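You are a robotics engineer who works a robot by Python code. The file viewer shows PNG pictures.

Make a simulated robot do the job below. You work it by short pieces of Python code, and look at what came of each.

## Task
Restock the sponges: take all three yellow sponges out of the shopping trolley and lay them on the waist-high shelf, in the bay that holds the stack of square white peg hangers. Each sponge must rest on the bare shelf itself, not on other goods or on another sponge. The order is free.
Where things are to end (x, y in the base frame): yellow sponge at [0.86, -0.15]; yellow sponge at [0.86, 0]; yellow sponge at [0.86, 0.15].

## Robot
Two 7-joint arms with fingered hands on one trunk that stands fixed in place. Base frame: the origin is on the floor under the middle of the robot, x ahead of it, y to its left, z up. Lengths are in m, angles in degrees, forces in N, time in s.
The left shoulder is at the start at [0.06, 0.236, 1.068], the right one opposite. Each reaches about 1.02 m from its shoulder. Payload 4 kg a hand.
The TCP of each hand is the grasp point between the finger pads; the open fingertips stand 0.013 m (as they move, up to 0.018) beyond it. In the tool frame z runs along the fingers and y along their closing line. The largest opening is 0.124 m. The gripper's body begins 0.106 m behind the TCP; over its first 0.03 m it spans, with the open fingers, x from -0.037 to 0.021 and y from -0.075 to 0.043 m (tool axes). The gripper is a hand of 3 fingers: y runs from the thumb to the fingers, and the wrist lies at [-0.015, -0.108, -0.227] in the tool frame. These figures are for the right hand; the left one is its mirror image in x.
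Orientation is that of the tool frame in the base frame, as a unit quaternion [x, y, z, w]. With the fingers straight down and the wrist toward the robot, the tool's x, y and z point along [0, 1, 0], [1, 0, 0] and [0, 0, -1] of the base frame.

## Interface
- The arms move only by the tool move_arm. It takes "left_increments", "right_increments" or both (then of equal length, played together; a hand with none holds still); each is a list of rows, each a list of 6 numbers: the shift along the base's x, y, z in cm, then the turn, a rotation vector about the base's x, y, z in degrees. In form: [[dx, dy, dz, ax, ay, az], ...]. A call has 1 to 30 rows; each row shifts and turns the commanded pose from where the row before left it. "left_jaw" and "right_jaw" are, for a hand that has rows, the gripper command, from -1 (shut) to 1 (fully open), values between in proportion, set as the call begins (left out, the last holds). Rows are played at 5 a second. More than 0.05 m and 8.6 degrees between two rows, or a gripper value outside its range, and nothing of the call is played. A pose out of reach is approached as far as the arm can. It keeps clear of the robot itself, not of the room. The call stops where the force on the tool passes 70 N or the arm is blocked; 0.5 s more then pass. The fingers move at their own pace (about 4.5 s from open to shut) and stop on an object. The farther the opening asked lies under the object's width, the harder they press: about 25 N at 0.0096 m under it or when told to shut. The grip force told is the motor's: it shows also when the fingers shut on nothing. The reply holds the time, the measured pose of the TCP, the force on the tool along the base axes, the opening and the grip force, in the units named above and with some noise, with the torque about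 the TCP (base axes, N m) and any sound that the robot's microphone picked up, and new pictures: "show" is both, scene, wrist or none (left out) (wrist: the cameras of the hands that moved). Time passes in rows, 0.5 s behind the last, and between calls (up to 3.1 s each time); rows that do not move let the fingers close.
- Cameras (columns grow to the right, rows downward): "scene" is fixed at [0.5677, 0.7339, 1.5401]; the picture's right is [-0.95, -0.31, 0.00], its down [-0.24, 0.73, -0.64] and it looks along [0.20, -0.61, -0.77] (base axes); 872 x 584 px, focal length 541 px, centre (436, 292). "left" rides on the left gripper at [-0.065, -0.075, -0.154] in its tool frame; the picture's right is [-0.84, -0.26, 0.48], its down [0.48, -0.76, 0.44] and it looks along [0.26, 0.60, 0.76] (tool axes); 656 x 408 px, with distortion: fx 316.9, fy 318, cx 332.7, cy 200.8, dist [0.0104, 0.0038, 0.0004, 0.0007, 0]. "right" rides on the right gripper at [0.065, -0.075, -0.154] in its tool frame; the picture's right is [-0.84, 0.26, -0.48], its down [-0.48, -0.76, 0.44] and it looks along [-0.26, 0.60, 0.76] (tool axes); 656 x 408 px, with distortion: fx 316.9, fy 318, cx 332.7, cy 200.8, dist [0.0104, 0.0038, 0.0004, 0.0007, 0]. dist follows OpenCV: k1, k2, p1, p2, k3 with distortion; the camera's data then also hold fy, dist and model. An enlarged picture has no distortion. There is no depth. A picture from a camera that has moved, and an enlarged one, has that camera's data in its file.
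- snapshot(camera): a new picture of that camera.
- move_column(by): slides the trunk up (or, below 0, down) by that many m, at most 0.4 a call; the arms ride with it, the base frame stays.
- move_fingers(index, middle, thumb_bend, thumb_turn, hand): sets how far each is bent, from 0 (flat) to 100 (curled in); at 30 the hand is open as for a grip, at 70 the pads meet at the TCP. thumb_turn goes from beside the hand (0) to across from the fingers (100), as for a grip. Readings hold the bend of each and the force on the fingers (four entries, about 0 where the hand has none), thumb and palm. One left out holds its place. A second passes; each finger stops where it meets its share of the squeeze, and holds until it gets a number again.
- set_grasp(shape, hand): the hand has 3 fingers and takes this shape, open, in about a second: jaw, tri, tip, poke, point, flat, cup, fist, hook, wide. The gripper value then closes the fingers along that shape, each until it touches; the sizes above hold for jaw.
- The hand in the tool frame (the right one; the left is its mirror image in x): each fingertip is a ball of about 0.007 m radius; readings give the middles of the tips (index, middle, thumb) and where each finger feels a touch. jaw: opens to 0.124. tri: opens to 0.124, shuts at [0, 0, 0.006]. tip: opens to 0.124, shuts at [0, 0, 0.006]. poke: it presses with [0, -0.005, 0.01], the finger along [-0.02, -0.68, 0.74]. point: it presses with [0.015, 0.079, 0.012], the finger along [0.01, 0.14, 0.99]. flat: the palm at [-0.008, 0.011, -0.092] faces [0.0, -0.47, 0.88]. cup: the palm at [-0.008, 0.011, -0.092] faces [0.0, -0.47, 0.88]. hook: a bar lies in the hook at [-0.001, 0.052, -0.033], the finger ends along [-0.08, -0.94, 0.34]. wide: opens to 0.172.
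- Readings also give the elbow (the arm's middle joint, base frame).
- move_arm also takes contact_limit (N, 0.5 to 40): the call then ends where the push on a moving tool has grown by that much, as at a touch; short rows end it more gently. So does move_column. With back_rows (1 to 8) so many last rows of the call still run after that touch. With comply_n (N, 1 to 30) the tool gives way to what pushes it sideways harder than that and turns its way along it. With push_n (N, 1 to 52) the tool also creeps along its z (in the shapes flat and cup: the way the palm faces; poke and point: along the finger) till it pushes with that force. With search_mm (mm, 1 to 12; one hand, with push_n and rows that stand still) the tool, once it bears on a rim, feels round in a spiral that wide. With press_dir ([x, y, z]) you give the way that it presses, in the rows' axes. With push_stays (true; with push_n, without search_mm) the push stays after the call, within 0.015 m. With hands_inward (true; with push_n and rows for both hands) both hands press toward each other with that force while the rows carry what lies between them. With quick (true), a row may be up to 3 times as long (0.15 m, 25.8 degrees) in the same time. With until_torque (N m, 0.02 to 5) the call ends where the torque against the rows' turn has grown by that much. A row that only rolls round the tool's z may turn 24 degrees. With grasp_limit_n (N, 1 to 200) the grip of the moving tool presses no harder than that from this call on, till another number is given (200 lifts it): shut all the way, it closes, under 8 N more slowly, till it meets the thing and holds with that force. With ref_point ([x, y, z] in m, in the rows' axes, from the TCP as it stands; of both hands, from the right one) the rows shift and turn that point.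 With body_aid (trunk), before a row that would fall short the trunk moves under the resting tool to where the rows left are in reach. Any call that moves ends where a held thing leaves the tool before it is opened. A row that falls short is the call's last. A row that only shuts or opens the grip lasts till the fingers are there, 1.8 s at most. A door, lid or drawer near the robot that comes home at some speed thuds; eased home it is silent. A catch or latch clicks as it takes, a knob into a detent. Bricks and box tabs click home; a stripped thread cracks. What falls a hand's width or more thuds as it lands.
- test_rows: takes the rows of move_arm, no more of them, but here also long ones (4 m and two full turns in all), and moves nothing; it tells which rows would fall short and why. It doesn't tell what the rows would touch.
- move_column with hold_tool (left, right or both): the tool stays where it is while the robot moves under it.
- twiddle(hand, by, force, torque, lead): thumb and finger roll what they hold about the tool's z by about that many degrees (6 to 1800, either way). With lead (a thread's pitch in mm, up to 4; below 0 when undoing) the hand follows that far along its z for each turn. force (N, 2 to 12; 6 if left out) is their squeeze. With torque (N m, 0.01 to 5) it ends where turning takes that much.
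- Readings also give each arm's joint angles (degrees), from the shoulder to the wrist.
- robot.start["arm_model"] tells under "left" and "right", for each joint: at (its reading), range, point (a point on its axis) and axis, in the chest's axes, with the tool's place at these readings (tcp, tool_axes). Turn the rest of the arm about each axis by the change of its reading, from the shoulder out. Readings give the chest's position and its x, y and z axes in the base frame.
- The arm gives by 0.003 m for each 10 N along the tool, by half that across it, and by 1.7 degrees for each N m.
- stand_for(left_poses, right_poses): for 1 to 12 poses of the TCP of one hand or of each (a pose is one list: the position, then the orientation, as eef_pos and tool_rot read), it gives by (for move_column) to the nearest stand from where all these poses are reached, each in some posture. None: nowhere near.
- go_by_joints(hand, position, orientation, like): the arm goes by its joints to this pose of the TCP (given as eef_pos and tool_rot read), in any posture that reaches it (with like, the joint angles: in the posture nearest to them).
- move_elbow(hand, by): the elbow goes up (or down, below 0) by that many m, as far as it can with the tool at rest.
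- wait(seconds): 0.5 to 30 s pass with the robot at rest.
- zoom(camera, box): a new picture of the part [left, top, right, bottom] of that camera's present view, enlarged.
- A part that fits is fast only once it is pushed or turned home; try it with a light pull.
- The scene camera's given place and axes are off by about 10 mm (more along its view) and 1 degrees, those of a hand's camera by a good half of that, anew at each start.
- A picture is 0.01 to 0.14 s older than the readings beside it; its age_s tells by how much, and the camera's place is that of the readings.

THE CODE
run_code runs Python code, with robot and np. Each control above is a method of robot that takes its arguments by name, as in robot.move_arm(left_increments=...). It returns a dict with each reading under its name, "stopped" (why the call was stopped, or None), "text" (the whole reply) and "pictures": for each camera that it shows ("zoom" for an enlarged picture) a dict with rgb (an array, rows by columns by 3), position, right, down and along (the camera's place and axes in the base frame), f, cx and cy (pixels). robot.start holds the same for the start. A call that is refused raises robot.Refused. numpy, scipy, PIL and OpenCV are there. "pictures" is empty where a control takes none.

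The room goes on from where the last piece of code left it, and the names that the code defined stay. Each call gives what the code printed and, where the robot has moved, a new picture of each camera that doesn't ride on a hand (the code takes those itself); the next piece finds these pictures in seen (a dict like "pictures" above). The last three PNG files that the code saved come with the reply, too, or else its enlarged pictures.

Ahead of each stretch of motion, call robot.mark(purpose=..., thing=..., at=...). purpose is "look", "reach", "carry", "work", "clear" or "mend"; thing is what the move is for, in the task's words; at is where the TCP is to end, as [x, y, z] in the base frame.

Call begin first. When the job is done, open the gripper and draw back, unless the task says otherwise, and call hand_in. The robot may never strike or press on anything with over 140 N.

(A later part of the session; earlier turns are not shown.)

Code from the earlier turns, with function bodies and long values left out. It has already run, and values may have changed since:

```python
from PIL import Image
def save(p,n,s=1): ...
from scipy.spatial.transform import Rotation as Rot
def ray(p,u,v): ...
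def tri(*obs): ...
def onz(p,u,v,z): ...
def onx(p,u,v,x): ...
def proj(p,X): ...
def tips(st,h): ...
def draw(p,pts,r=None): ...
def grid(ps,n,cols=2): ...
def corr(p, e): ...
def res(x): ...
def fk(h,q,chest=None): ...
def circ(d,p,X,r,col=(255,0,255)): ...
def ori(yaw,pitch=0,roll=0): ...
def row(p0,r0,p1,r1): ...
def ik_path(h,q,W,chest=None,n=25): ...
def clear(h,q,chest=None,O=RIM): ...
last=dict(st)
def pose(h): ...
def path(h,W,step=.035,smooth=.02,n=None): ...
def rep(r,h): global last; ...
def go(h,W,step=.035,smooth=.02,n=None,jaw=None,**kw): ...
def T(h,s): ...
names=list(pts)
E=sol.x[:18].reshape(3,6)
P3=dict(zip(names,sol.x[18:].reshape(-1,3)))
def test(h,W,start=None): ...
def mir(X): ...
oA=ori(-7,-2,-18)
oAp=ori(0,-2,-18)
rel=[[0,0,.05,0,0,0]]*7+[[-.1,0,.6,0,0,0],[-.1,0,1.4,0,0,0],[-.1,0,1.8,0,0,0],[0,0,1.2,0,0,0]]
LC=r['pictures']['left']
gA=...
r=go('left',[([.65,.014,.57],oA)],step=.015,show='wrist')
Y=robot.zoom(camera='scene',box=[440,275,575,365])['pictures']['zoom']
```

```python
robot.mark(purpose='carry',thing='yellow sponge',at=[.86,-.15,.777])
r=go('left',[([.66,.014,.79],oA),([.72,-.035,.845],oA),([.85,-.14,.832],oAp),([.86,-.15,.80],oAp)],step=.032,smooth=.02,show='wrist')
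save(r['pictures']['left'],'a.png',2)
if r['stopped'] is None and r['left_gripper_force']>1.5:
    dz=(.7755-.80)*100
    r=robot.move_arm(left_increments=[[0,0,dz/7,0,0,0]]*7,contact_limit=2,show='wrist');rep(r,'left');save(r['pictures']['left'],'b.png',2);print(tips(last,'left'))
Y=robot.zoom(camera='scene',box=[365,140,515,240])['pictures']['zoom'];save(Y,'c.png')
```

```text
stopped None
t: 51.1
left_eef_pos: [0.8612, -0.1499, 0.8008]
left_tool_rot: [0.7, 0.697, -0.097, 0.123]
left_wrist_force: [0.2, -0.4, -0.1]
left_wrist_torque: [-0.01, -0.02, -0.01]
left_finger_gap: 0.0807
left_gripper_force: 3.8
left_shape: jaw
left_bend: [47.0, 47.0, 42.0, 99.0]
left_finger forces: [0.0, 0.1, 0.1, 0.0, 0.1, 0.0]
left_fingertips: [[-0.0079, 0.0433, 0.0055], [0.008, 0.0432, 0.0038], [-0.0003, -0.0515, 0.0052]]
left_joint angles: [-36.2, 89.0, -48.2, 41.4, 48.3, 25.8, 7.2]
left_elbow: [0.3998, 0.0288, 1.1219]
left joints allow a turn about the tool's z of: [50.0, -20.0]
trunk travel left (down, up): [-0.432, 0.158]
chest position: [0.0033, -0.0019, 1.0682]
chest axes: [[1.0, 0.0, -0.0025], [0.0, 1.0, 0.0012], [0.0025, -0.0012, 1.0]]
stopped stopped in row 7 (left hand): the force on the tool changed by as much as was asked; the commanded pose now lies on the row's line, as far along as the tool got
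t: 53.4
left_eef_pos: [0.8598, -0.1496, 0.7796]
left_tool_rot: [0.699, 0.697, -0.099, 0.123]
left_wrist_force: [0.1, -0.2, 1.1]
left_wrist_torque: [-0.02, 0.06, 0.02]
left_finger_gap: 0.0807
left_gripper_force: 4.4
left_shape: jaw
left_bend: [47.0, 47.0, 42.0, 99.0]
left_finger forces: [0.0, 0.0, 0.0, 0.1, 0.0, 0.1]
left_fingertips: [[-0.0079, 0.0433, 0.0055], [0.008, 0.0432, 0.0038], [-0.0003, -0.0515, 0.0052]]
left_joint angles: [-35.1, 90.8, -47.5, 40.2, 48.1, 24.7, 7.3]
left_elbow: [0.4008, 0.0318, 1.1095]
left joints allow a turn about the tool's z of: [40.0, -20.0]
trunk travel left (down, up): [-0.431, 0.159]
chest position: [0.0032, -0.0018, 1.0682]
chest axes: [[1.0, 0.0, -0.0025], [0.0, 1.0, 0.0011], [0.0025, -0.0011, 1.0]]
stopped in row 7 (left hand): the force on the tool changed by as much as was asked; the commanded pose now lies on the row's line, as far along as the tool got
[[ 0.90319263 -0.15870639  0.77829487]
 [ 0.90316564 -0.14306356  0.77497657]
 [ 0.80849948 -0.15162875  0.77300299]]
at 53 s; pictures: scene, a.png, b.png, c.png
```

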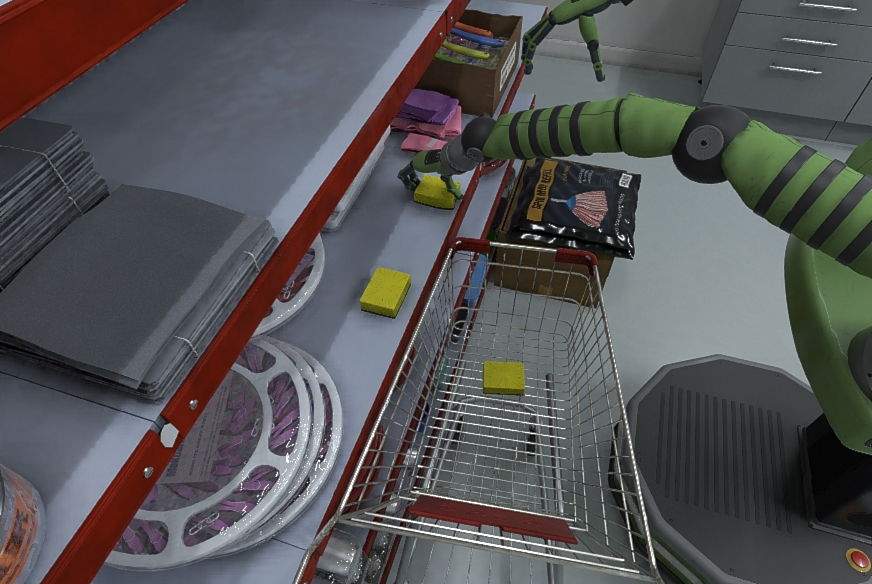

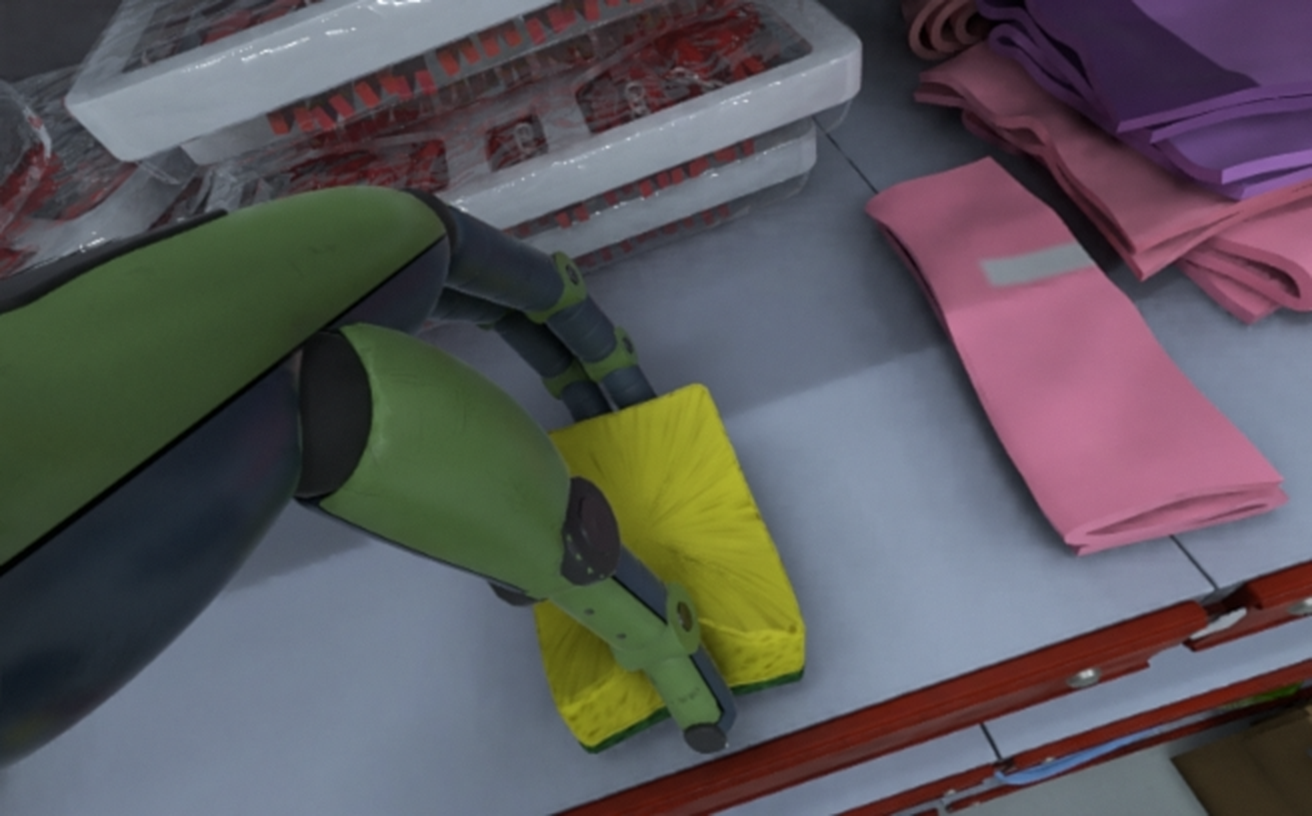

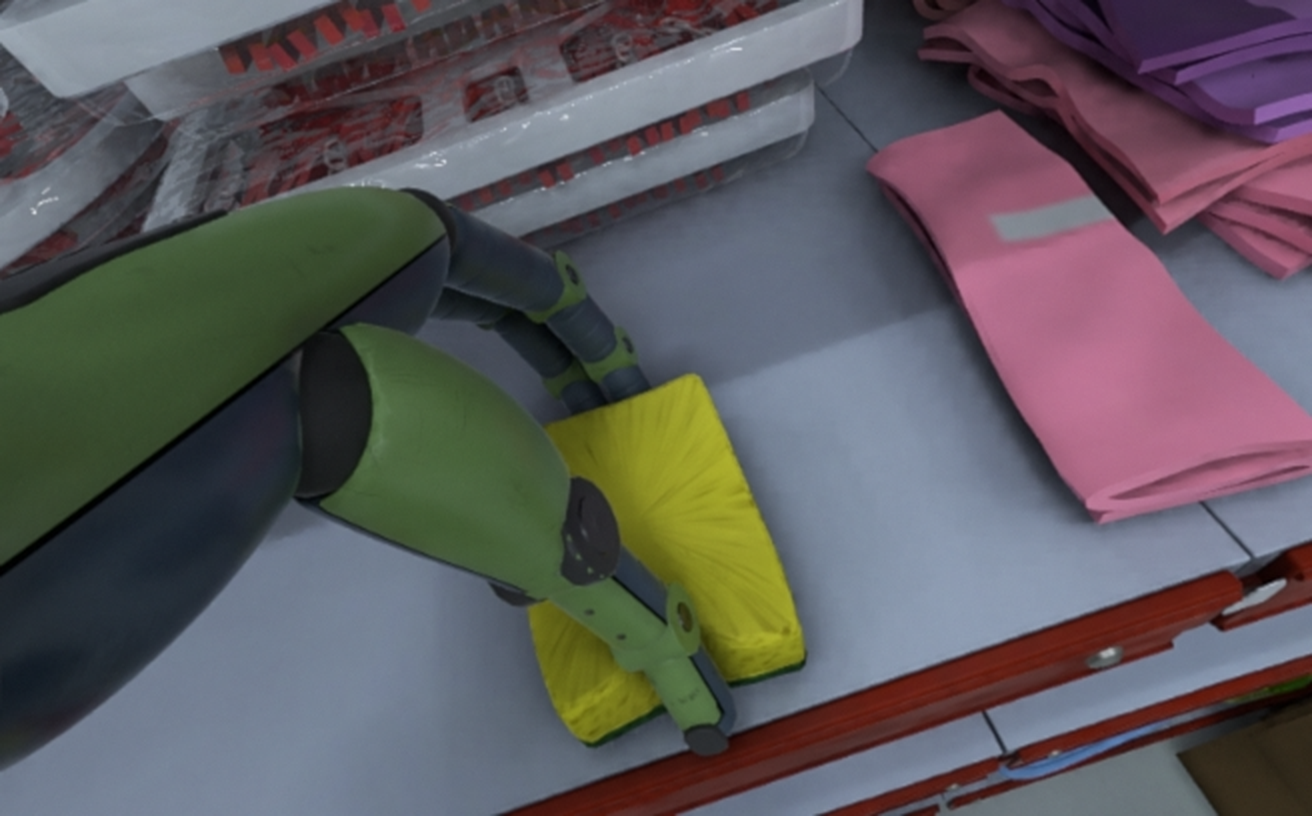

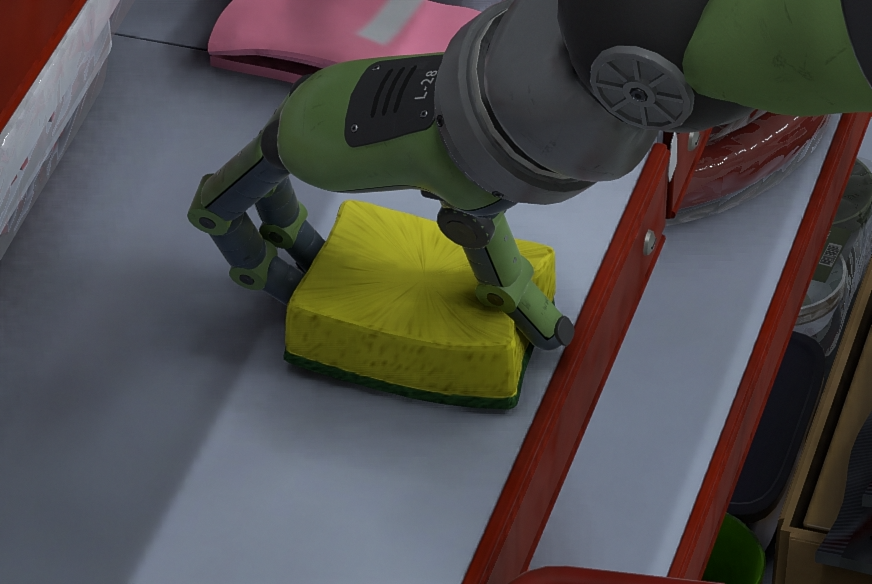

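```python
cB=np.mean([P3[k] for k in ('B1','B2','B3','B4')],0);print(cB)
for oB in (ori(-76,-4,-5),ori(-76,-4,0),ori(-76,-4,-12),ori(14,-2,-18)):
    gB=np.r_[cB[:2]-.005*oB.apply([0,1,0])[:2],.505]
    om=Rot.from_rotvec((oB*oAp.inv()).as_rotvec()*.6)*oAp
    test('left',[([.856,-.15,.83],oAp),([.66,.08,.83],om),(gB+[0.005,0,.2],oB),(gB+[0,0,.045],oB),(gB,oB)])
```

```text
[0.62744526 0.10205643 0.51913479]
every row is in reach
left fingertips at the last pose, as now bent (base frame): [[0.628, 0.062, 0.503], [0.645, 0.066, 0.502], [0.613, 0.155, 0.496]]
0.173 wrist [ 0.741 -0.066  1.037] fore [-0.91  0.19  0.37] cam [ 0.775 -0.164  0.994] [-37.  86. -48.  43.  48.  27.   7.] upper 0.071
0.205 wrist [0.611 0.21  1.039] fore [-0.55  0.43  0.71] cam [0.571 0.119 0.986] [ 10.  46.  15. 101.  33.  14. -78.] upper 0.206
0.12 wrist [0.635 0.235 0.921] fore [-0.5   0.42  0.76] cam [0.561 0.178 0.858] [  16.   61.   16.   92.   17.   27. -100.] upper 0.232
0.105 wrist [0.63  0.235 0.766] fore [-0.43  0.42  0.8 ] cam [0.556 0.178 0.703] [  21.   80.   16.   79.   15.   24. -107.] upper 0.302
0.109 wrist [0.63  0.235 0.721] fore [-0.44  0.4   0.81] cam [0.556 0.178 0.658] [  22.   86.   15.   72.   14.   25. -109.] upper 0.322
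every row is in reach
left fingertips at the last pose, as now bent (base frame): [[0.629, 0.062, 0.502], [0.645, 0.066, 0.503], [0.614, 0.155, 0.496]]
0.173 wrist [ 0.741 -0.066  1.037] fore [-0.91  0.19  0.37] cam [ 0.775 -0.164  0.994] [-37.  86. -48.  43.  48.  27.   7.] upper 0.071
0.21 wrist [0.6   0.204 1.04 ] fore [-0.53  0.47  0.71] cam [0.564 0.114 0.982] [ 11.  46.  18. 103.  28.   9. -77.] upper 0.213
0.132 wrist [0.616 0.23  0.924] fore [-0.47  0.48  0.74] cam [0.547 0.174 0.853] [ 19.  60.  20.  96.  12.  20. -99.] upper 0.248
0.121 wrist [0.611 0.23  0.769] fore [-0.4   0.48  0.78] cam [0.542 0.174 0.698] [  24.   79.   20.   83.    9.   17. -107.] upper 0.316
0.108 wrist [0.611 0.23  0.724] fore [-0.41  0.47  0.78] cam [0.542 0.174 0.653] [  25.   85.   20.   77.    8.   17. -109.] upper 0.335
every row is in reach
left fingertips at the last pose, as now bent (base frame): [[0.628, 0.062, 0.504], [0.644, 0.066, 0.501], [0.613, 0.155, 0.496]]
0.173 wrist [ 0.741 -0.066  1.037] fore [-0.91  0.19  0.37] cam [ 0.775 -0.164  0.994] [-37.  86. -48.  43.  48.  27.   7.] upper 0.071
0.198 wrist [0.625 0.218 1.037] fore [-0.58  0.37  0.72] cam [0.582 0.125 0.99 ] [  7.  47.  10.  98.  37.  21. -79.] upper 0.198
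0.103 wrist [0.662 0.241 0.916] fore [-0.55  0.34  0.77] cam [0.58  0.183 0.864] [ 12.  63.  10.  85.  23.  38. -98.] upper 0.211
0.078 wrist [0.657 0.241 0.761] fore [-0.48  0.32  0.82] cam [0.575 0.183 0.709] [  17.   81.   10.   71.   22.   35. -106.] upper 0.287
0.085 wrist [0.657 0.241 0.716] fore [-0.49  0.3   0.82] cam [0.575 0.183 0.664] [  17.   88.    9.   64.   21.   36. -107.] upper 0.308
every row is in reach
left fingertips at the last pose, as now bent (base frame): [[0.666, 0.101, 0.503], [0.662, 0.117, 0.499], [0.573, 0.086, 0.498]]
0.173 wrist [ 0.741 -0.066  1.037] fore [-0.91  0.19  0.37] cam [ 0.775 -0.164  0.994] [-37.  86. -48.  43.  48.  27.   7.] upper 0.071
0.207 wrist [0.534 0.147 1.037] fore [-0.39  0.34  0.86] cam [0.582 0.054 0.994] [-11.  42.  -3. 115.  32. -20. -18.] upper 0.253
0.094 wrist [0.496 0.155 0.912] fore [-0.12  0.38  0.92] cam [0.553 0.068 0.869] [ -0.  56.   3. 117.  21. -38.  -9.] upper 0.339
-0.002 wrist [0.491 0.155 0.757] fore [0.01 0.38 0.92] cam [0.548 0.068 0.714] [  7.  77.   2. 104.  11. -45.  -5.] upper 0.33
0.001 wrist [0.491 0.155 0.712] fore [0.01 0.38 0.93] cam [0.548 0.068 0.669] [  8.  83.   2.  98.   8. -45.  -5.] upper 0.332
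at 53 s; pictures: scene
```

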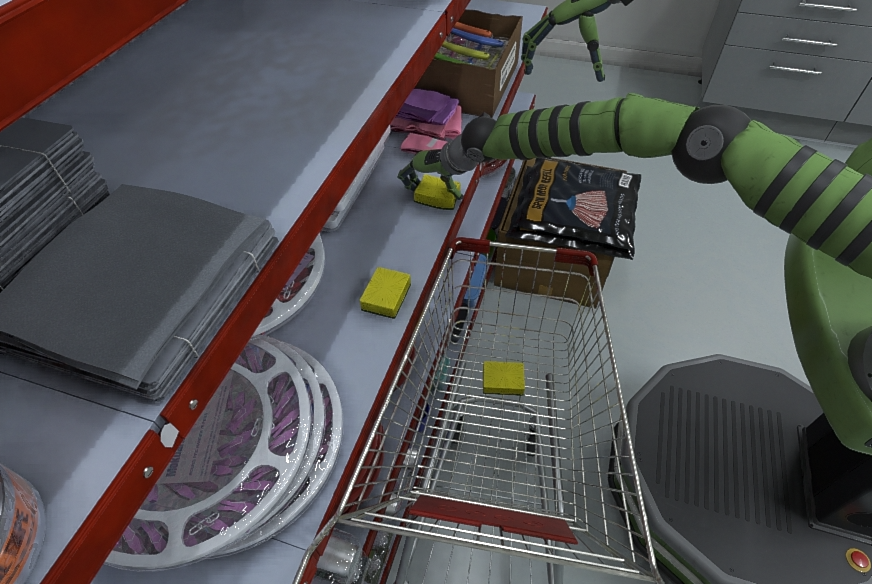

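```python
oB=ori(-76,-4,-3);gB=np.r_[cB[:2]-.005*oB.apply([0,1,0])[:2],.5055]
om=Rot.from_rotvec((oB*oAp.inv()).as_rotvec()*.6)*oAp
robot.mark(purpose='clear',thing='yellow sponge',at=[.853,-.15,.834])
rel=[[-.04,0,.03,0,0,0]]*8+[[-.1,0,.6,0,0,0],[-.1,0,1.4,0,0,0],[-.1,0,1.9,0,0,0],[-.1,0,1.3,0,0,0]]
r=robot.move_arm(left_increments=rel,left_jaw=1,show='wrist');rep(r,'left');save(r['pictures']['left'],'a.png',2);LA=r['pictures']['left']
if r['stopped'] is None:
    robot.mark(purpose='reach',thing='yellow sponge',at=[float(x) for x in gB])
    r=go('left',[([.66,.08,.835],om),(gB+[.004,0,.2],oB),(gB+[0,0,.04],oB)],step=.036,smooth=.025,jaw=.65,show='wrist')
    L5=r['pictures']['left'];draw(corr(L5,E[1]),[P3[n] for n in names if n[0] in 'B']).resize((1312,816),Image.LANCZOS).save('b.png');print(tips(last,'left'))
    test('left',[(gB,oB)])
```

```text
stopped None
t: 57.5
left_eef_pos: [0.8525, -0.1502, 0.8341]
left_tool_rot: [0.7, 0.696, -0.098, 0.122]
left_wrist_force: [0.2, -0.5, 0.2]
left_wrist_torque: [-0.02, 0.03, 0.01]
left_finger_gap: 0.12
left_gripper_force: 0.0
left_shape: jaw
left_bend: [30.0, 30.0, 32.0, 98.0]
left_finger forces: [0.0, 0.0, 0.0, 0.0, 0.0, 0.0]
left_fingertips: [[-0.0072, 0.0691, 0.0047], [0.0091, 0.0696, 0.0052], [-0.0005, -0.069, 0.002]]
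left_joint angles: [-38.4, 84.8, -47.0, 46.1, 46.9, 25.9, 6.4]
left_elbow: [0.3918, 0.027, 1.1527]
left joints allow a turn about the tool's z of: [50.0, -30.0]
trunk travel left (down, up): [-0.431, 0.159]
chest position: [0.0033, -0.0018, 1.0682]
chest axes: [[1.0, 0.0, -0.0026], [0.0, 1.0, 0.0012], [0.0026, -0.0012, 1.0]]
stopped None
t: 63.3
left_eef_pos: [0.6264, 0.1065, 0.5448]
left_tool_rot: [0.991, 0.122, -0.024, 0.039]
left_wrist_force: [0.2, -1.0, 0.1]
left_wrist_torque: [-0.01, 0.0, 0.0]
left_finger_gap: 0.1028
left_gripper_force: 0.0
left_shape: jaw
left_bend: [37.0, 37.0, 37.0, 98.0]
left_finger forces: [0.0, 0.0, 0.0, 0.0, 0.0, 0.0]
left_fingertips: [[-0.0077, 0.0583, 0.005], [0.0089, 0.0579, 0.0047], [0.0003, -0.0586, 0.0043]]
left_joint angles: [22.5, 79.8, 17.7, 80.2, 12.3, 21.2, -106.9]
left_elbow: [0.43, 0.3766, 1.0508]
left joints allow a turn about the tool's z of: [120.0, -360.0]
trunk travel left (down, up): [-0.431, 0.159]
chest position: [0.0032, 0.0006, 1.0678]
chest axes: [[1.0, 0.0, -0.0024], [0.0, 1.0, 0.0001], [0.0024, -0.0001, 1.0]]
[[0.63296752 0.04784925 0.54442993]
 [0.64896763 0.05224769 0.54375158]
 [0.61223412 0.16288968 0.53631048]]
every row is in reach
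left fingertips at the last pose, as now bent (base frame): [[0.632, 0.048, 0.505], [0.648, 0.052, 0.504], [0.611, 0.163, 0.497]]
0.116 wrist [0.623 0.233 0.723] fore [-0.42  0.43  0.8 ] cam [0.55  0.176 0.657] [  23.   85.   17.   75.   11.   22. -109.] upper 0.326
at 63 s; pictures: scene, a.png, b.png
```

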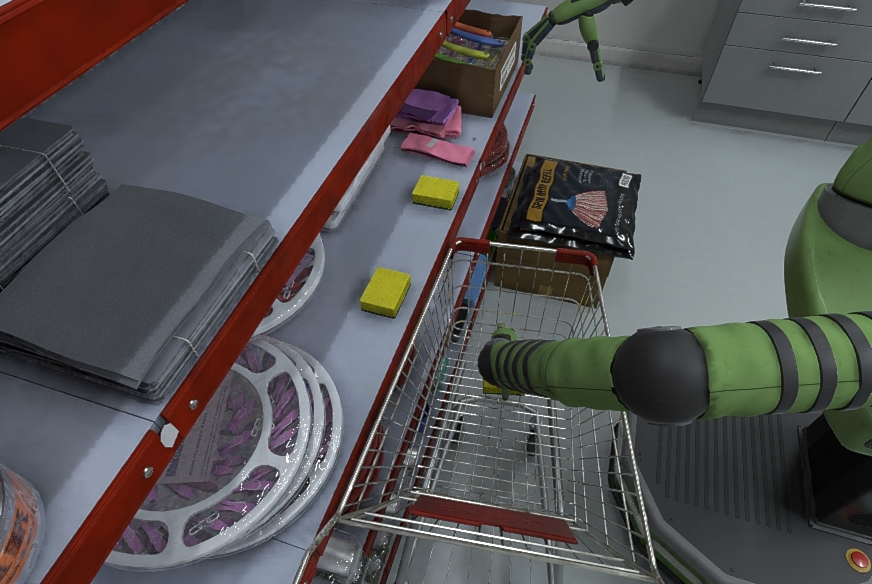

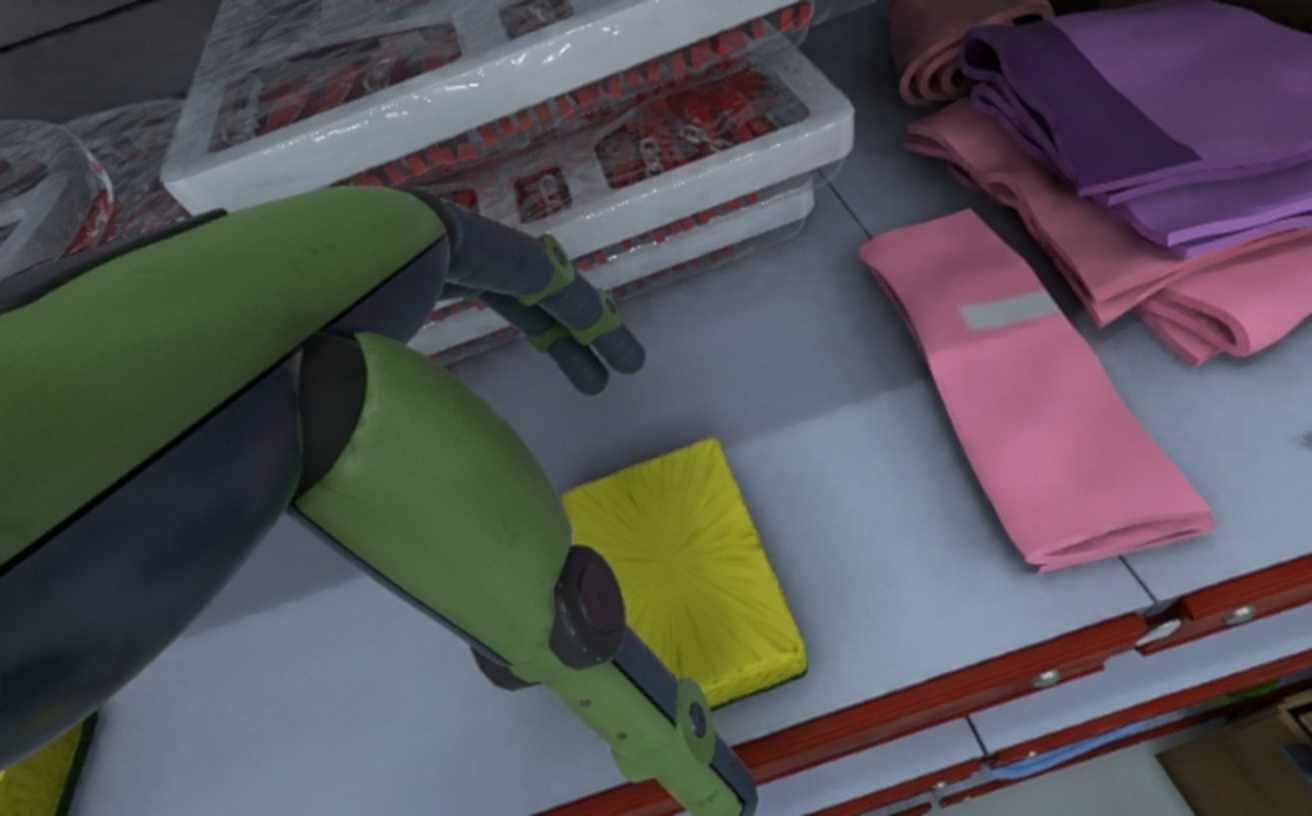

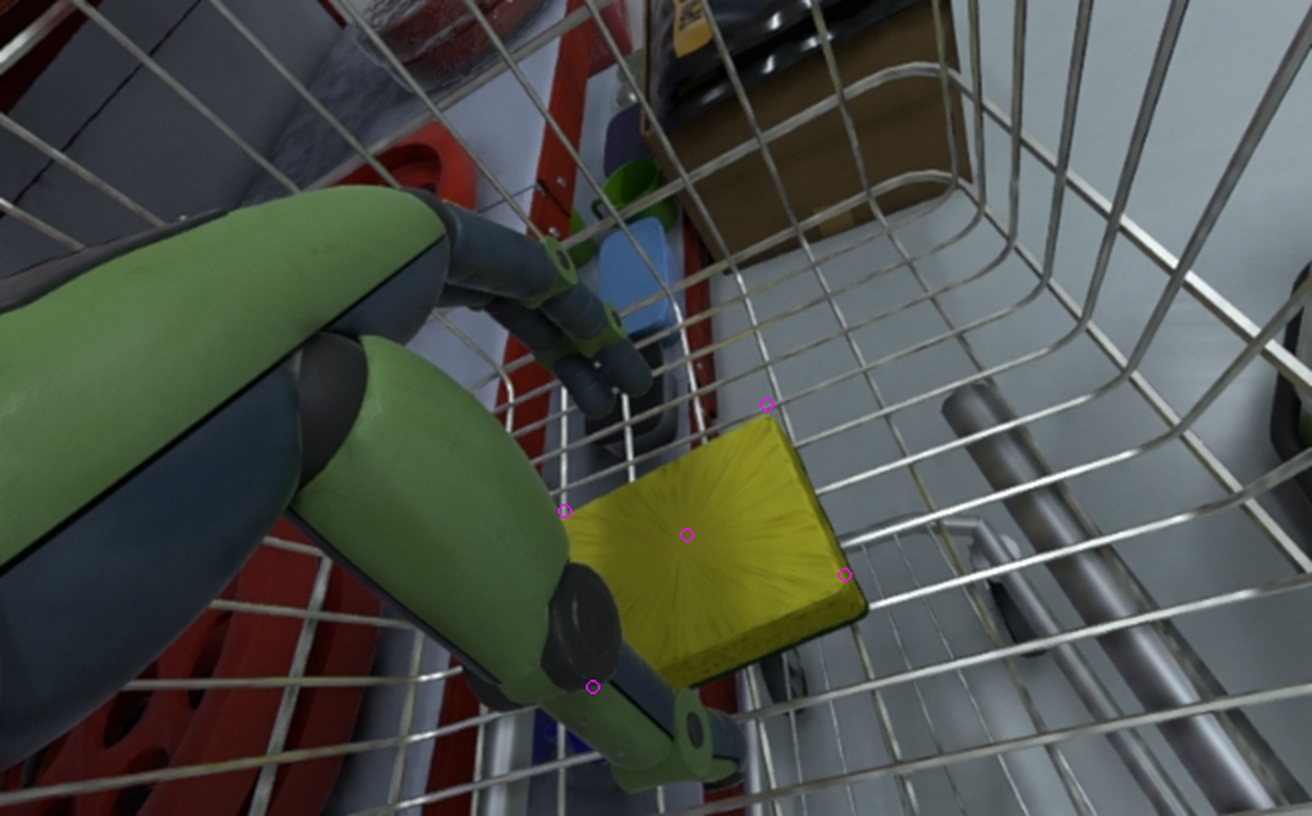

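```python
print('placed',onz(corr(LA,E[1]),668/2,570/2,.791),'B',onz(corr(L5,E[1]),686/2,547/2,.52))
robot.mark(purpose='reach',thing='yellow sponge',at=[.626,.108,.506])
r=go('left',[([.626,.108,.5055],oB)],n=6,contact_limit=4);print(tips(last,'left'))
if r['left_eef_pos'][2]<.509:
    dz=float(np.clip((.5068-r['left_eef_pos'][2])*100,-.3,.3))
    r=robot.move_arm(left_increments=[[0,0,dz,0,0,0],[0]*6,[0]*6,[0]*6,[0]*6,[0]*6],left_jaw=-.08,grasp_limit_n=4,show='wrist');rep(r,'left');print(tips(last,'left'))
    save(r['pictures']['left'],'a.png',2)
```

```text
placed [ 0.8557 -0.1479  0.791 ] B [0.6264 0.1054 0.52  ]
stopped None
t: 65.5
left_eef_pos: [0.6255, 0.1083, 0.5056]
left_tool_rot: [0.992, 0.122, -0.022, 0.039]
left_wrist_force: [0.1, -0.3, 1.0]
left_wrist_torque: [0.06, 0.0, 0.0]
left_finger_gap: 0.1028
left_gripper_force: 0.1
left_shape: jaw
left_bend: [37.0, 37.0, 37.0, 98.0]
left_finger forces: [0.0, 0.0, 0.1, 0.0, 0.4, 0.1]
left_fingertips: [[-0.0077, 0.0583, 0.005], [0.0089, 0.0579, 0.0047], [0.0003, -0.0586, 0.0043]]
left_touch: [-, -, [0.0061, -0.0648, 0.0113]]
left_joint angles: [23.7, 85.0, 17.9, 75.4, 11.0, 21.3, -108.6]
left_elbow: [0.4303, 0.3734, 1.0158]
left joints allow a turn about the tool's z of: [110.0, -360.0]
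trunk travel left (down, up): [-0.431, 0.159]
chest position: [0.0032, 0.0006, 1.0678]
chest axes: [[1.0, 0.0, -0.0024], [0.0, 1.0, 0.0001], [0.0024, -0.0001, 1.0]]
[[0.63206385 0.04964888 0.50522307]
 [0.64806694 0.05404628 0.50461141]
 [0.61137319 0.16469574 0.49708564]]
stopped None
t: 67.3
left_eef_pos: [0.6259, 0.1063, 0.5064]
left_tool_rot: [0.992, 0.122, -0.022, 0.039]
left_wrist_force: [-0.6, -0.4, 0.3]
left_mean force: [0.13, 0.06, 0.29]
left_wrist_torque: [0.02, 0.0, -0.02]
left_finger_gap: 0.0634
left_gripper_force: 4.0
left_shape: jaw
left_bend: [52.0, 52.0, 47.0, 100.0]
left_finger forces: [0.1, 0.1, 0.0, 0.1, 0.1, 0.0]
left_fingertips: [[-0.0077, 0.0347, 0.0042], [0.0093, 0.0359, 0.005], [0.0007, -0.0429, 0.0063]]
left_joint angles: [23.7, 84.8, 17.9, 75.7, 11.0, 21.2, -108.5]
left_elbow: [0.4324, 0.3751, 1.0128]
left joints allow a turn about the tool's z of: [110.0, -360.0]
trunk travel left (down, up): [-0.431, 0.159]
chest position: [0.0032, 0.0006, 1.0678]
chest axes: [[1.0, 0.0, -0.0024], [0.0, 1.0, 0.0001], [0.0024, -0.0001, 1.0]]
[[0.62674378 0.07054143 0.5051221 ]
 [0.64348673 0.07339639 0.5035087 ]
 [0.61591616 0.14744107 0.49700186]]
at 67 s; pictures: scene, a.png
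```

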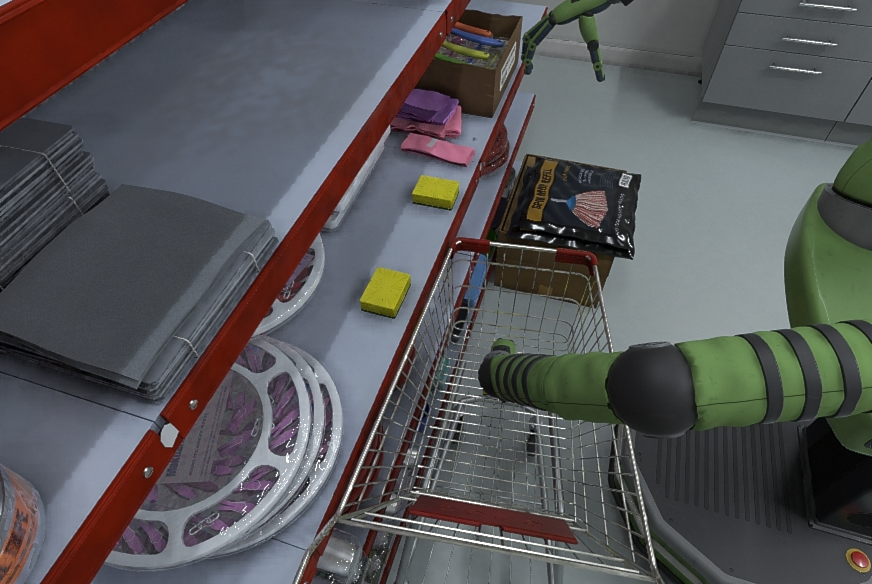

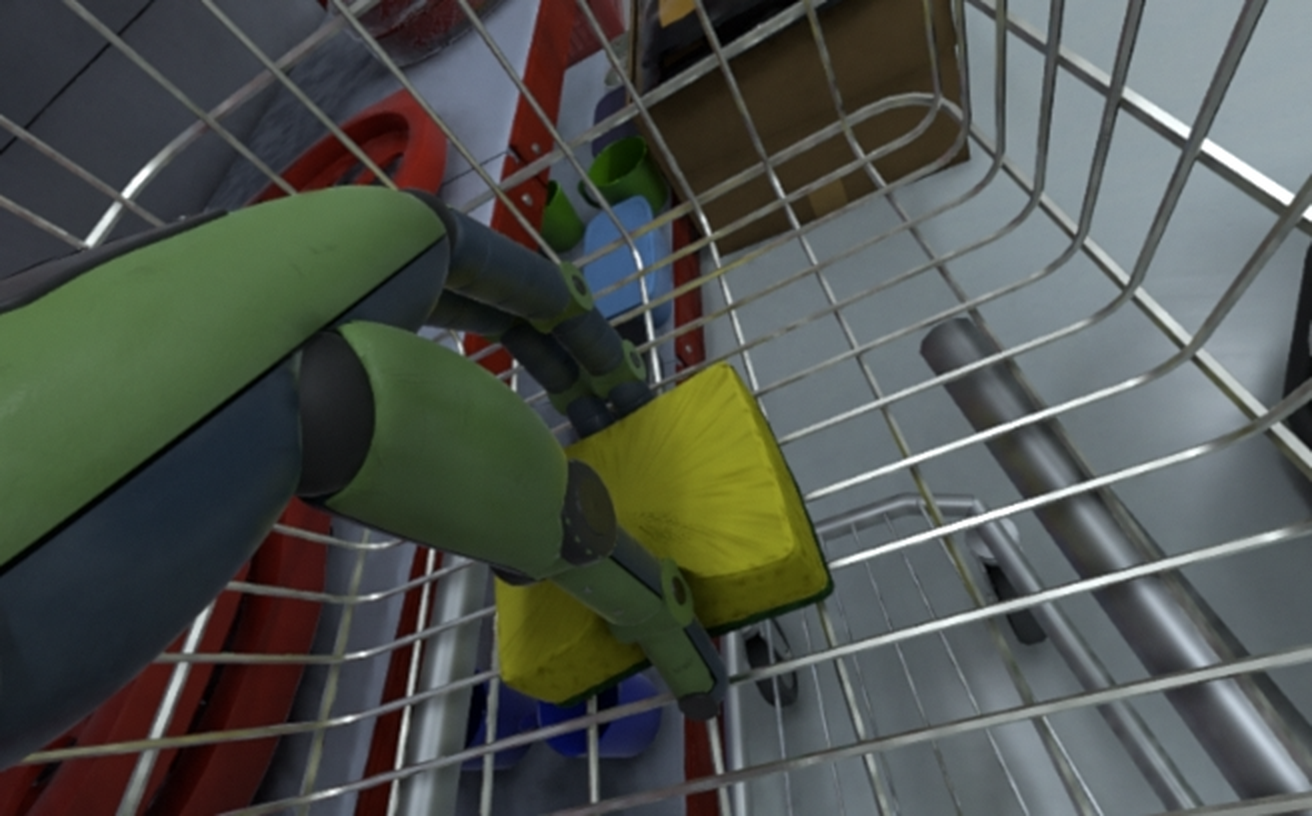

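```python
oBp=ori(0,-4,-3)
W=[([.645,.095,.77],ori(-50,-4,-3)),([.71,.065,.84],ori(-30,-4,-3)),([.852,.005,.83],oBp),([.862,0,.80],oBp)]
test('left',W+[([.862,0,.775],oBp)])
robot.mark(purpose='carry',thing='yellow sponge',at=[.862,0,.777])
r=go('left',[([.627,.106,.57],oB)],step=.015,show='wrist');save(r['pictures']['left'],'a.png',2)
if r['stopped'] is None and r['left_gripper_force']>3:
    r=go('left',W,step=.032,smooth=.02)
    if r['stopped'] is None and r['left_gripper_force']>1.5:
        r=robot.move_arm(left_increments=[[0,0,-2.45/7,0,0,0]]*7,contact_limit=2,show='wrist');rep(r,'left');save(r['pictures']['left'],'b.png',2);print(tips(last,'left'))
Y=robot.zoom(camera='scene',box=[340,190,490,290])['pictures']['zoom'];save(Y,'c.png')
```

```text
every row is in reach
left fingertips at the last pose, as now bent (base frame): [[0.897, -0.007, 0.773], [0.898, 0.01, 0.772], [0.819, 0.001, 0.766]]
0.176 wrist [0.587 0.207 0.988] fore [-0.44  0.49  0.75] cam [0.546 0.124 0.922] [ 14.  51.  18. 105.  28.   4. -86.] upper 0.247
0.207 wrist [0.617 0.15  1.058] fore [-0.57  0.34  0.75] cam [0.607 0.059 0.992] [ -9.  47.  -1.  98.  43.   2. -69.] upper 0.178
0.172 wrist [0.729 0.032 1.048] fore [-0.89 -0.06  0.45] cam [ 0.766 -0.052  0.982] [-41.  81. -57.  62.  56.  23. -14.] upper 0.072
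0.143 wrist [0.739 0.027 1.018] fore [-0.89 -0.05  0.45] cam [ 0.776 -0.057  0.952] [-38.  85. -57.  58.  56.  23. -12.] upper 0.084
0.118 wrist [0.739 0.027 0.993] fore [-0.88 -0.05  0.48] cam [ 0.776 -0.057  0.927] [-37.  86. -56.  57.  57.  21. -12.] upper 0.101
stopped None
t: 69.5
left_eef_pos: [0.6266, 0.1078, 0.5696]
left_tool_rot: [0.992, 0.12, -0.021, 0.035]
left_wrist_force: [-0.3, -0.1, 0.2]
left_wrist_torque: [0.0, 0.0, -0.03]
left_finger_gap: 0.0618
left_gripper_force: 4.5
left_shape: jaw
left_bend: [53.0, 53.0, 47.0, 100.0]
left_finger forces: [0.1, 0.1, 0.0, 0.0, 0.0, 0.1]
left_fingertips: [[-0.0079, 0.0331, 0.004], [0.0091, 0.0346, 0.0049], [0.0003, -0.0418, 0.0056]]
left_joint angles: [22.0, 76.5, 18.0, 83.4, 11.3, 20.7, -104.9]
left_elbow: [0.4301, 0.3836, 1.0727]
left joints allow a turn about the tool's z of: [120.0, -360.0]
trunk travel left (down, up): [-0.431, 0.159]
chest position: [0.0032, 0.0006, 1.0678]
chest axes: [[1.0, 0.0, -0.0024], [0.0, 1.0, 0.0001], [0.0024, -0.0001, 1.0]]
stopped None
t: 75.4
left_eef_pos: [0.8614, 0.0013, 0.8005]
left_tool_rot: [0.709, 0.704, 0.008, 0.043]
left_wrist_force: [-0.5, -0.6, 0.2]
left_wrist_torque: [0.01, -0.01, 0.03]
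left_finger_gap: 0.0618
left_gripper_force: 4.1
left_shape: jaw
left_bend: [53.0, 53.0, 47.0, 100.0]
left_finger forces: [0.0, 0.0, 0.0, 0.0, 0.0, 0.0]
left_fingertips: [[-0.0079, 0.0331, 0.004], [0.0091, 0.0346, 0.0049], [0.0003, -0.0418, 0.0056]]
left_joint angles: [-38.4, 83.7, -56.3, 58.9, 56.1, 21.8, -12.8]
left_elbow: [0.3945, 0.0359, 1.1648]
left joints allow a turn about the tool's z of: [70.0, -50.0]
trunk travel left (down, up): [-0.431, 0.159]
chest position: [0.0026, -0.0012, 1.0685]
chest axes: [[1.0, 0.0, -0.0025], [0.0, 1.0, 0.001], [0.0025, -0.001, 1.0]]
stopped None
t: 77.7
left_eef_pos: [0.861, 0.0004, 0.7769]
left_tool_rot: [0.709, 0.704, 0.008, 0.043]
left_wrist_force: [1.0, 0.8, 1.1]
left_wrist_torque: [0.03, 0.01, 0.02]
left_finger_gap: 0.0618
left_gripper_force: 3.8
left_shape: jaw
left_bend: [53.0, 53.0, 47.0, 100.0]
left_finger forces: [0.1, 0.0, 0.0, 0.0, 0.0, 0.1]
left_fingertips: [[-0.0079, 0.0331, 0.004], [0.0091, 0.0346, 0.0049], [0.0003, -0.0418, 0.0056]]
left_joint angles: [-37.1, 85.3, -54.8, 58.1, 56.2, 20.0, -13.1]
left_elbow: [0.3969, 0.0366, 1.1505]
left joints allow a turn about the tool's z of: [60.0, -50.0]
trunk travel left (down, up): [-0.431, 0.159]
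chest position: [0.0026, -0.0012, 1.0685]
chest axes: [[1.0, 0.0, -0.0025], [0.0, 1.0, 0.001], [0.0025, -0.001, 1.0]]
[[ 8.94230689e-01 -7.86365663e-03  7.75694475e-01]
 [ 8.95941855e-01  9.06244989e-03  7.74070027e-01]
 [ 8.19714886e-01  6.41965187e-04  7.68287750e-01]]
at 78 s; pictures: scene, a.png, b.png, c.png
```

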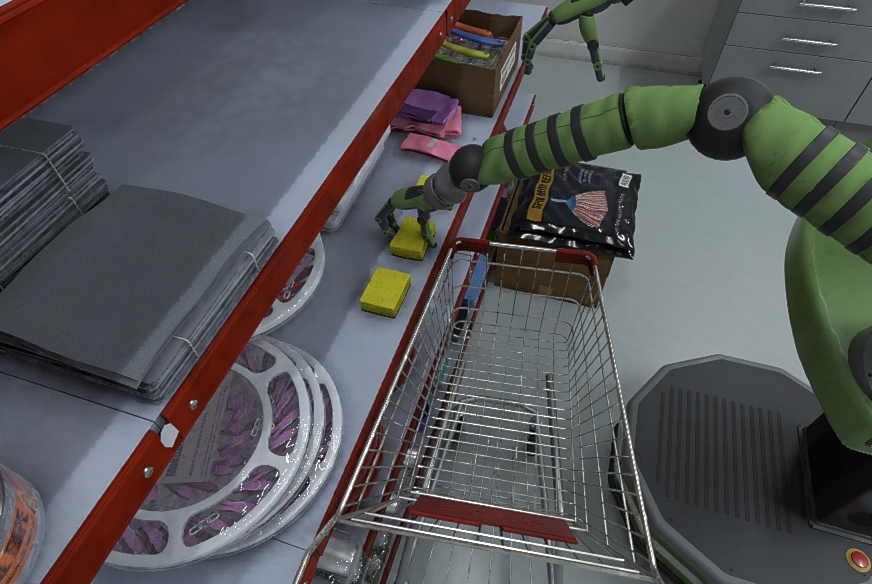

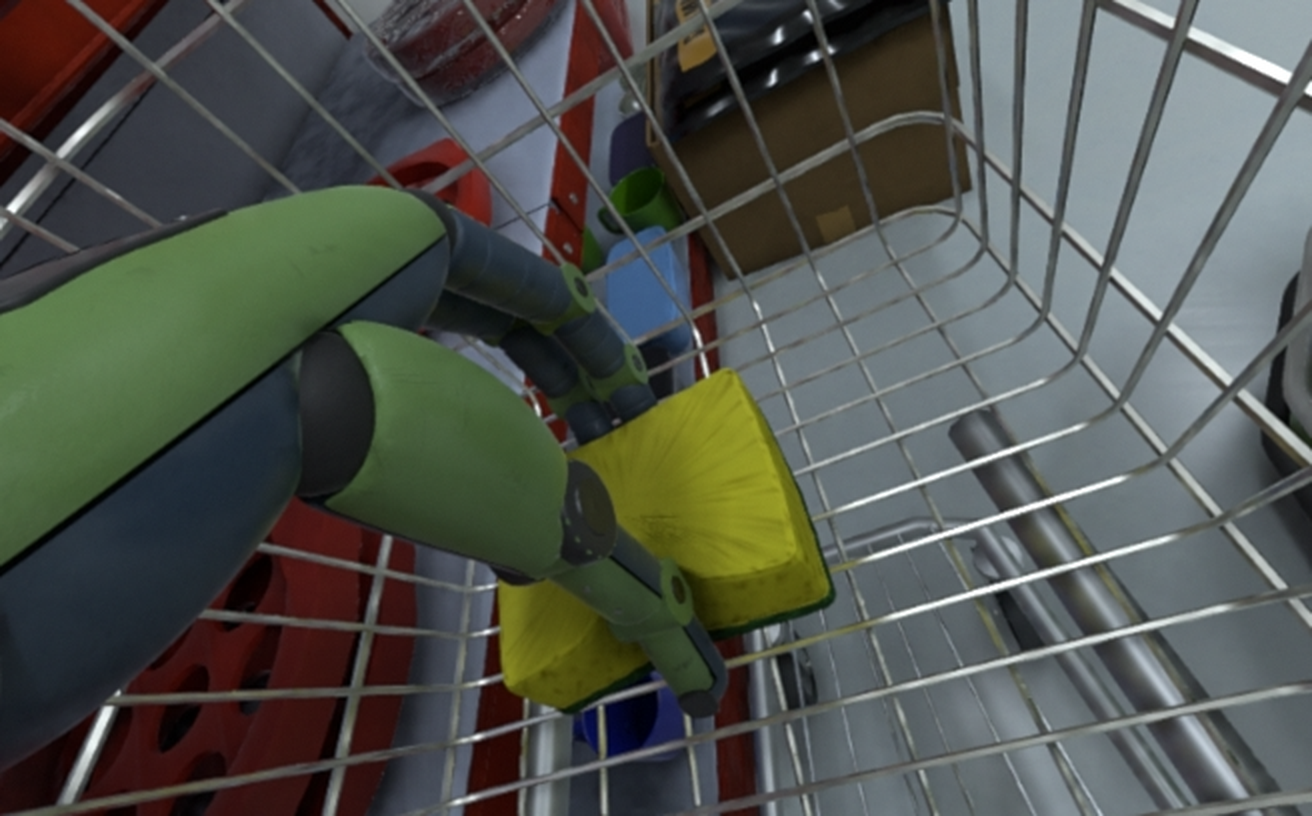

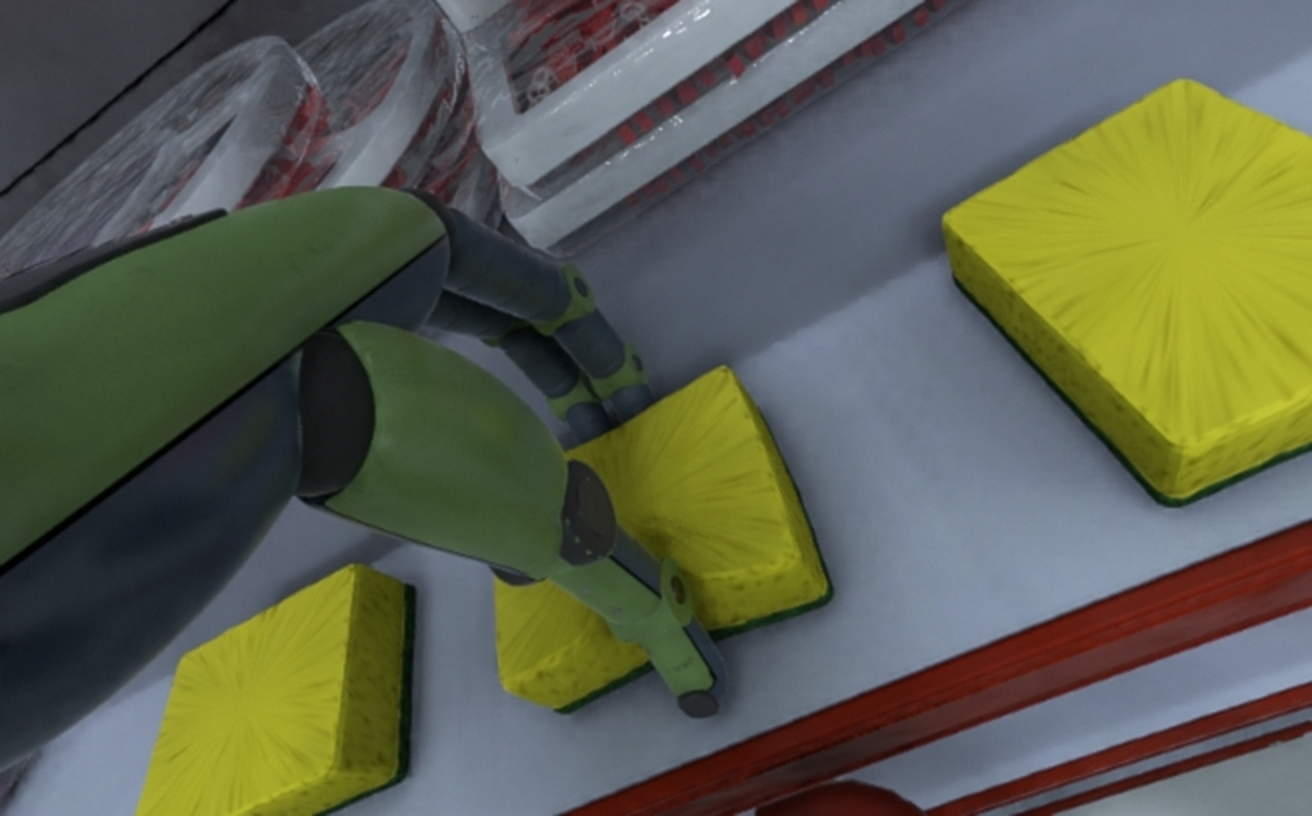

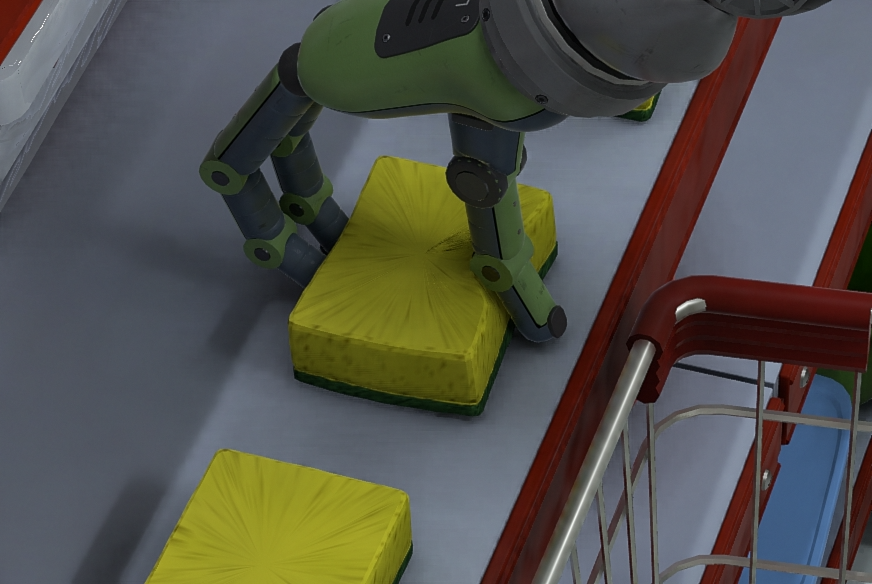

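```python
robot.mark(purpose='clear',thing='yellow sponge',at=[.70,.06,.92])
rel=[[0,0,.1,0,0,0]]*7+[[-.1,0,.7,0,0,0],[-.1,0,1.5,0,0,0],[-.2,0,2.2,0,0,0],[-1,.3,2.4,0,0,0],[-2.2,.8,2,0,0,0],[-3,1.2,1.7,0,0,0],[-3.2,1.3,1.4,0,0,0],[-3.1,1.2,1.1,0,0,0],[-2.2,.8,.5,0,0,0],[-1,.4,.2,0,0,0]]
r=robot.move_arm(left_increments=rel,left_jaw=1,show='wrist');rep(r,'left');save(r['pictures']['left'],'a.png',2)
YF=robot.zoom(camera='scene',box=[290,155,560,335])['pictures']['zoom'];cF=corr(YF,E[0])
draw(cF,[[.86,y,.791] for y in(-.15,0,.15)]).save('b.png')
from scipy import ndimage as ni
a=YF['rgb'].astype(int);m=(a[...,0]-a[...,2]>45)&(a[...,1]-a[...,2]>45);lab,n=ni.label(m)
for i in range(1,n+1):
    if (lab==i).sum()>2000: v,u=ni.center_of_mass(lab==i);print(onz(cF,u,v,.778))
```

```text
stopped None
t: 81.7
left_eef_pos: [0.7005, 0.0589, 0.9201]
left_tool_rot: [0.708, 0.704, 0.008, 0.045]
left_wrist_force: [0.4, 1.1, 0.6]
left_wrist_torque: [-0.02, -0.01, -0.01]
left_finger_gap: 0.1195
left_gripper_force: 0.1
left_shape: jaw
left_bend: [30.0, 30.0, 32.0, 98.0]
left_finger forces: [0.0, 0.1, 0.0, 0.0, 0.1, 0.0]
left_fingertips: [[-0.0074, 0.0683, 0.0046], [0.0089, 0.0688, 0.0043], [-0.0001, -0.0692, 0.0011]]
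left_joint angles: [-51.5, 49.6, -47.2, 103.2, 53.5, 5.3, -31.5]
left_elbow: [0.282, 0.0995, 1.3705]
left joints allow a turn about the tool's z of: [200.0, -170.0]
trunk travel left (down, up): [-0.431, 0.159]
chest position: [0.0013, -0.001, 1.0672]
chest axes: [[1.0, 0.0, -0.0021], [0.0, 1.0, 0.0008], [0.0021, -0.0008, 1.0]]
[ 0.8823 -0.147   0.778 ]
[0.8637 0.0041 0.778 ]
[0.862  0.1533 0.778 ]
at 82 s; pictures: scene, a.png, b.png
```

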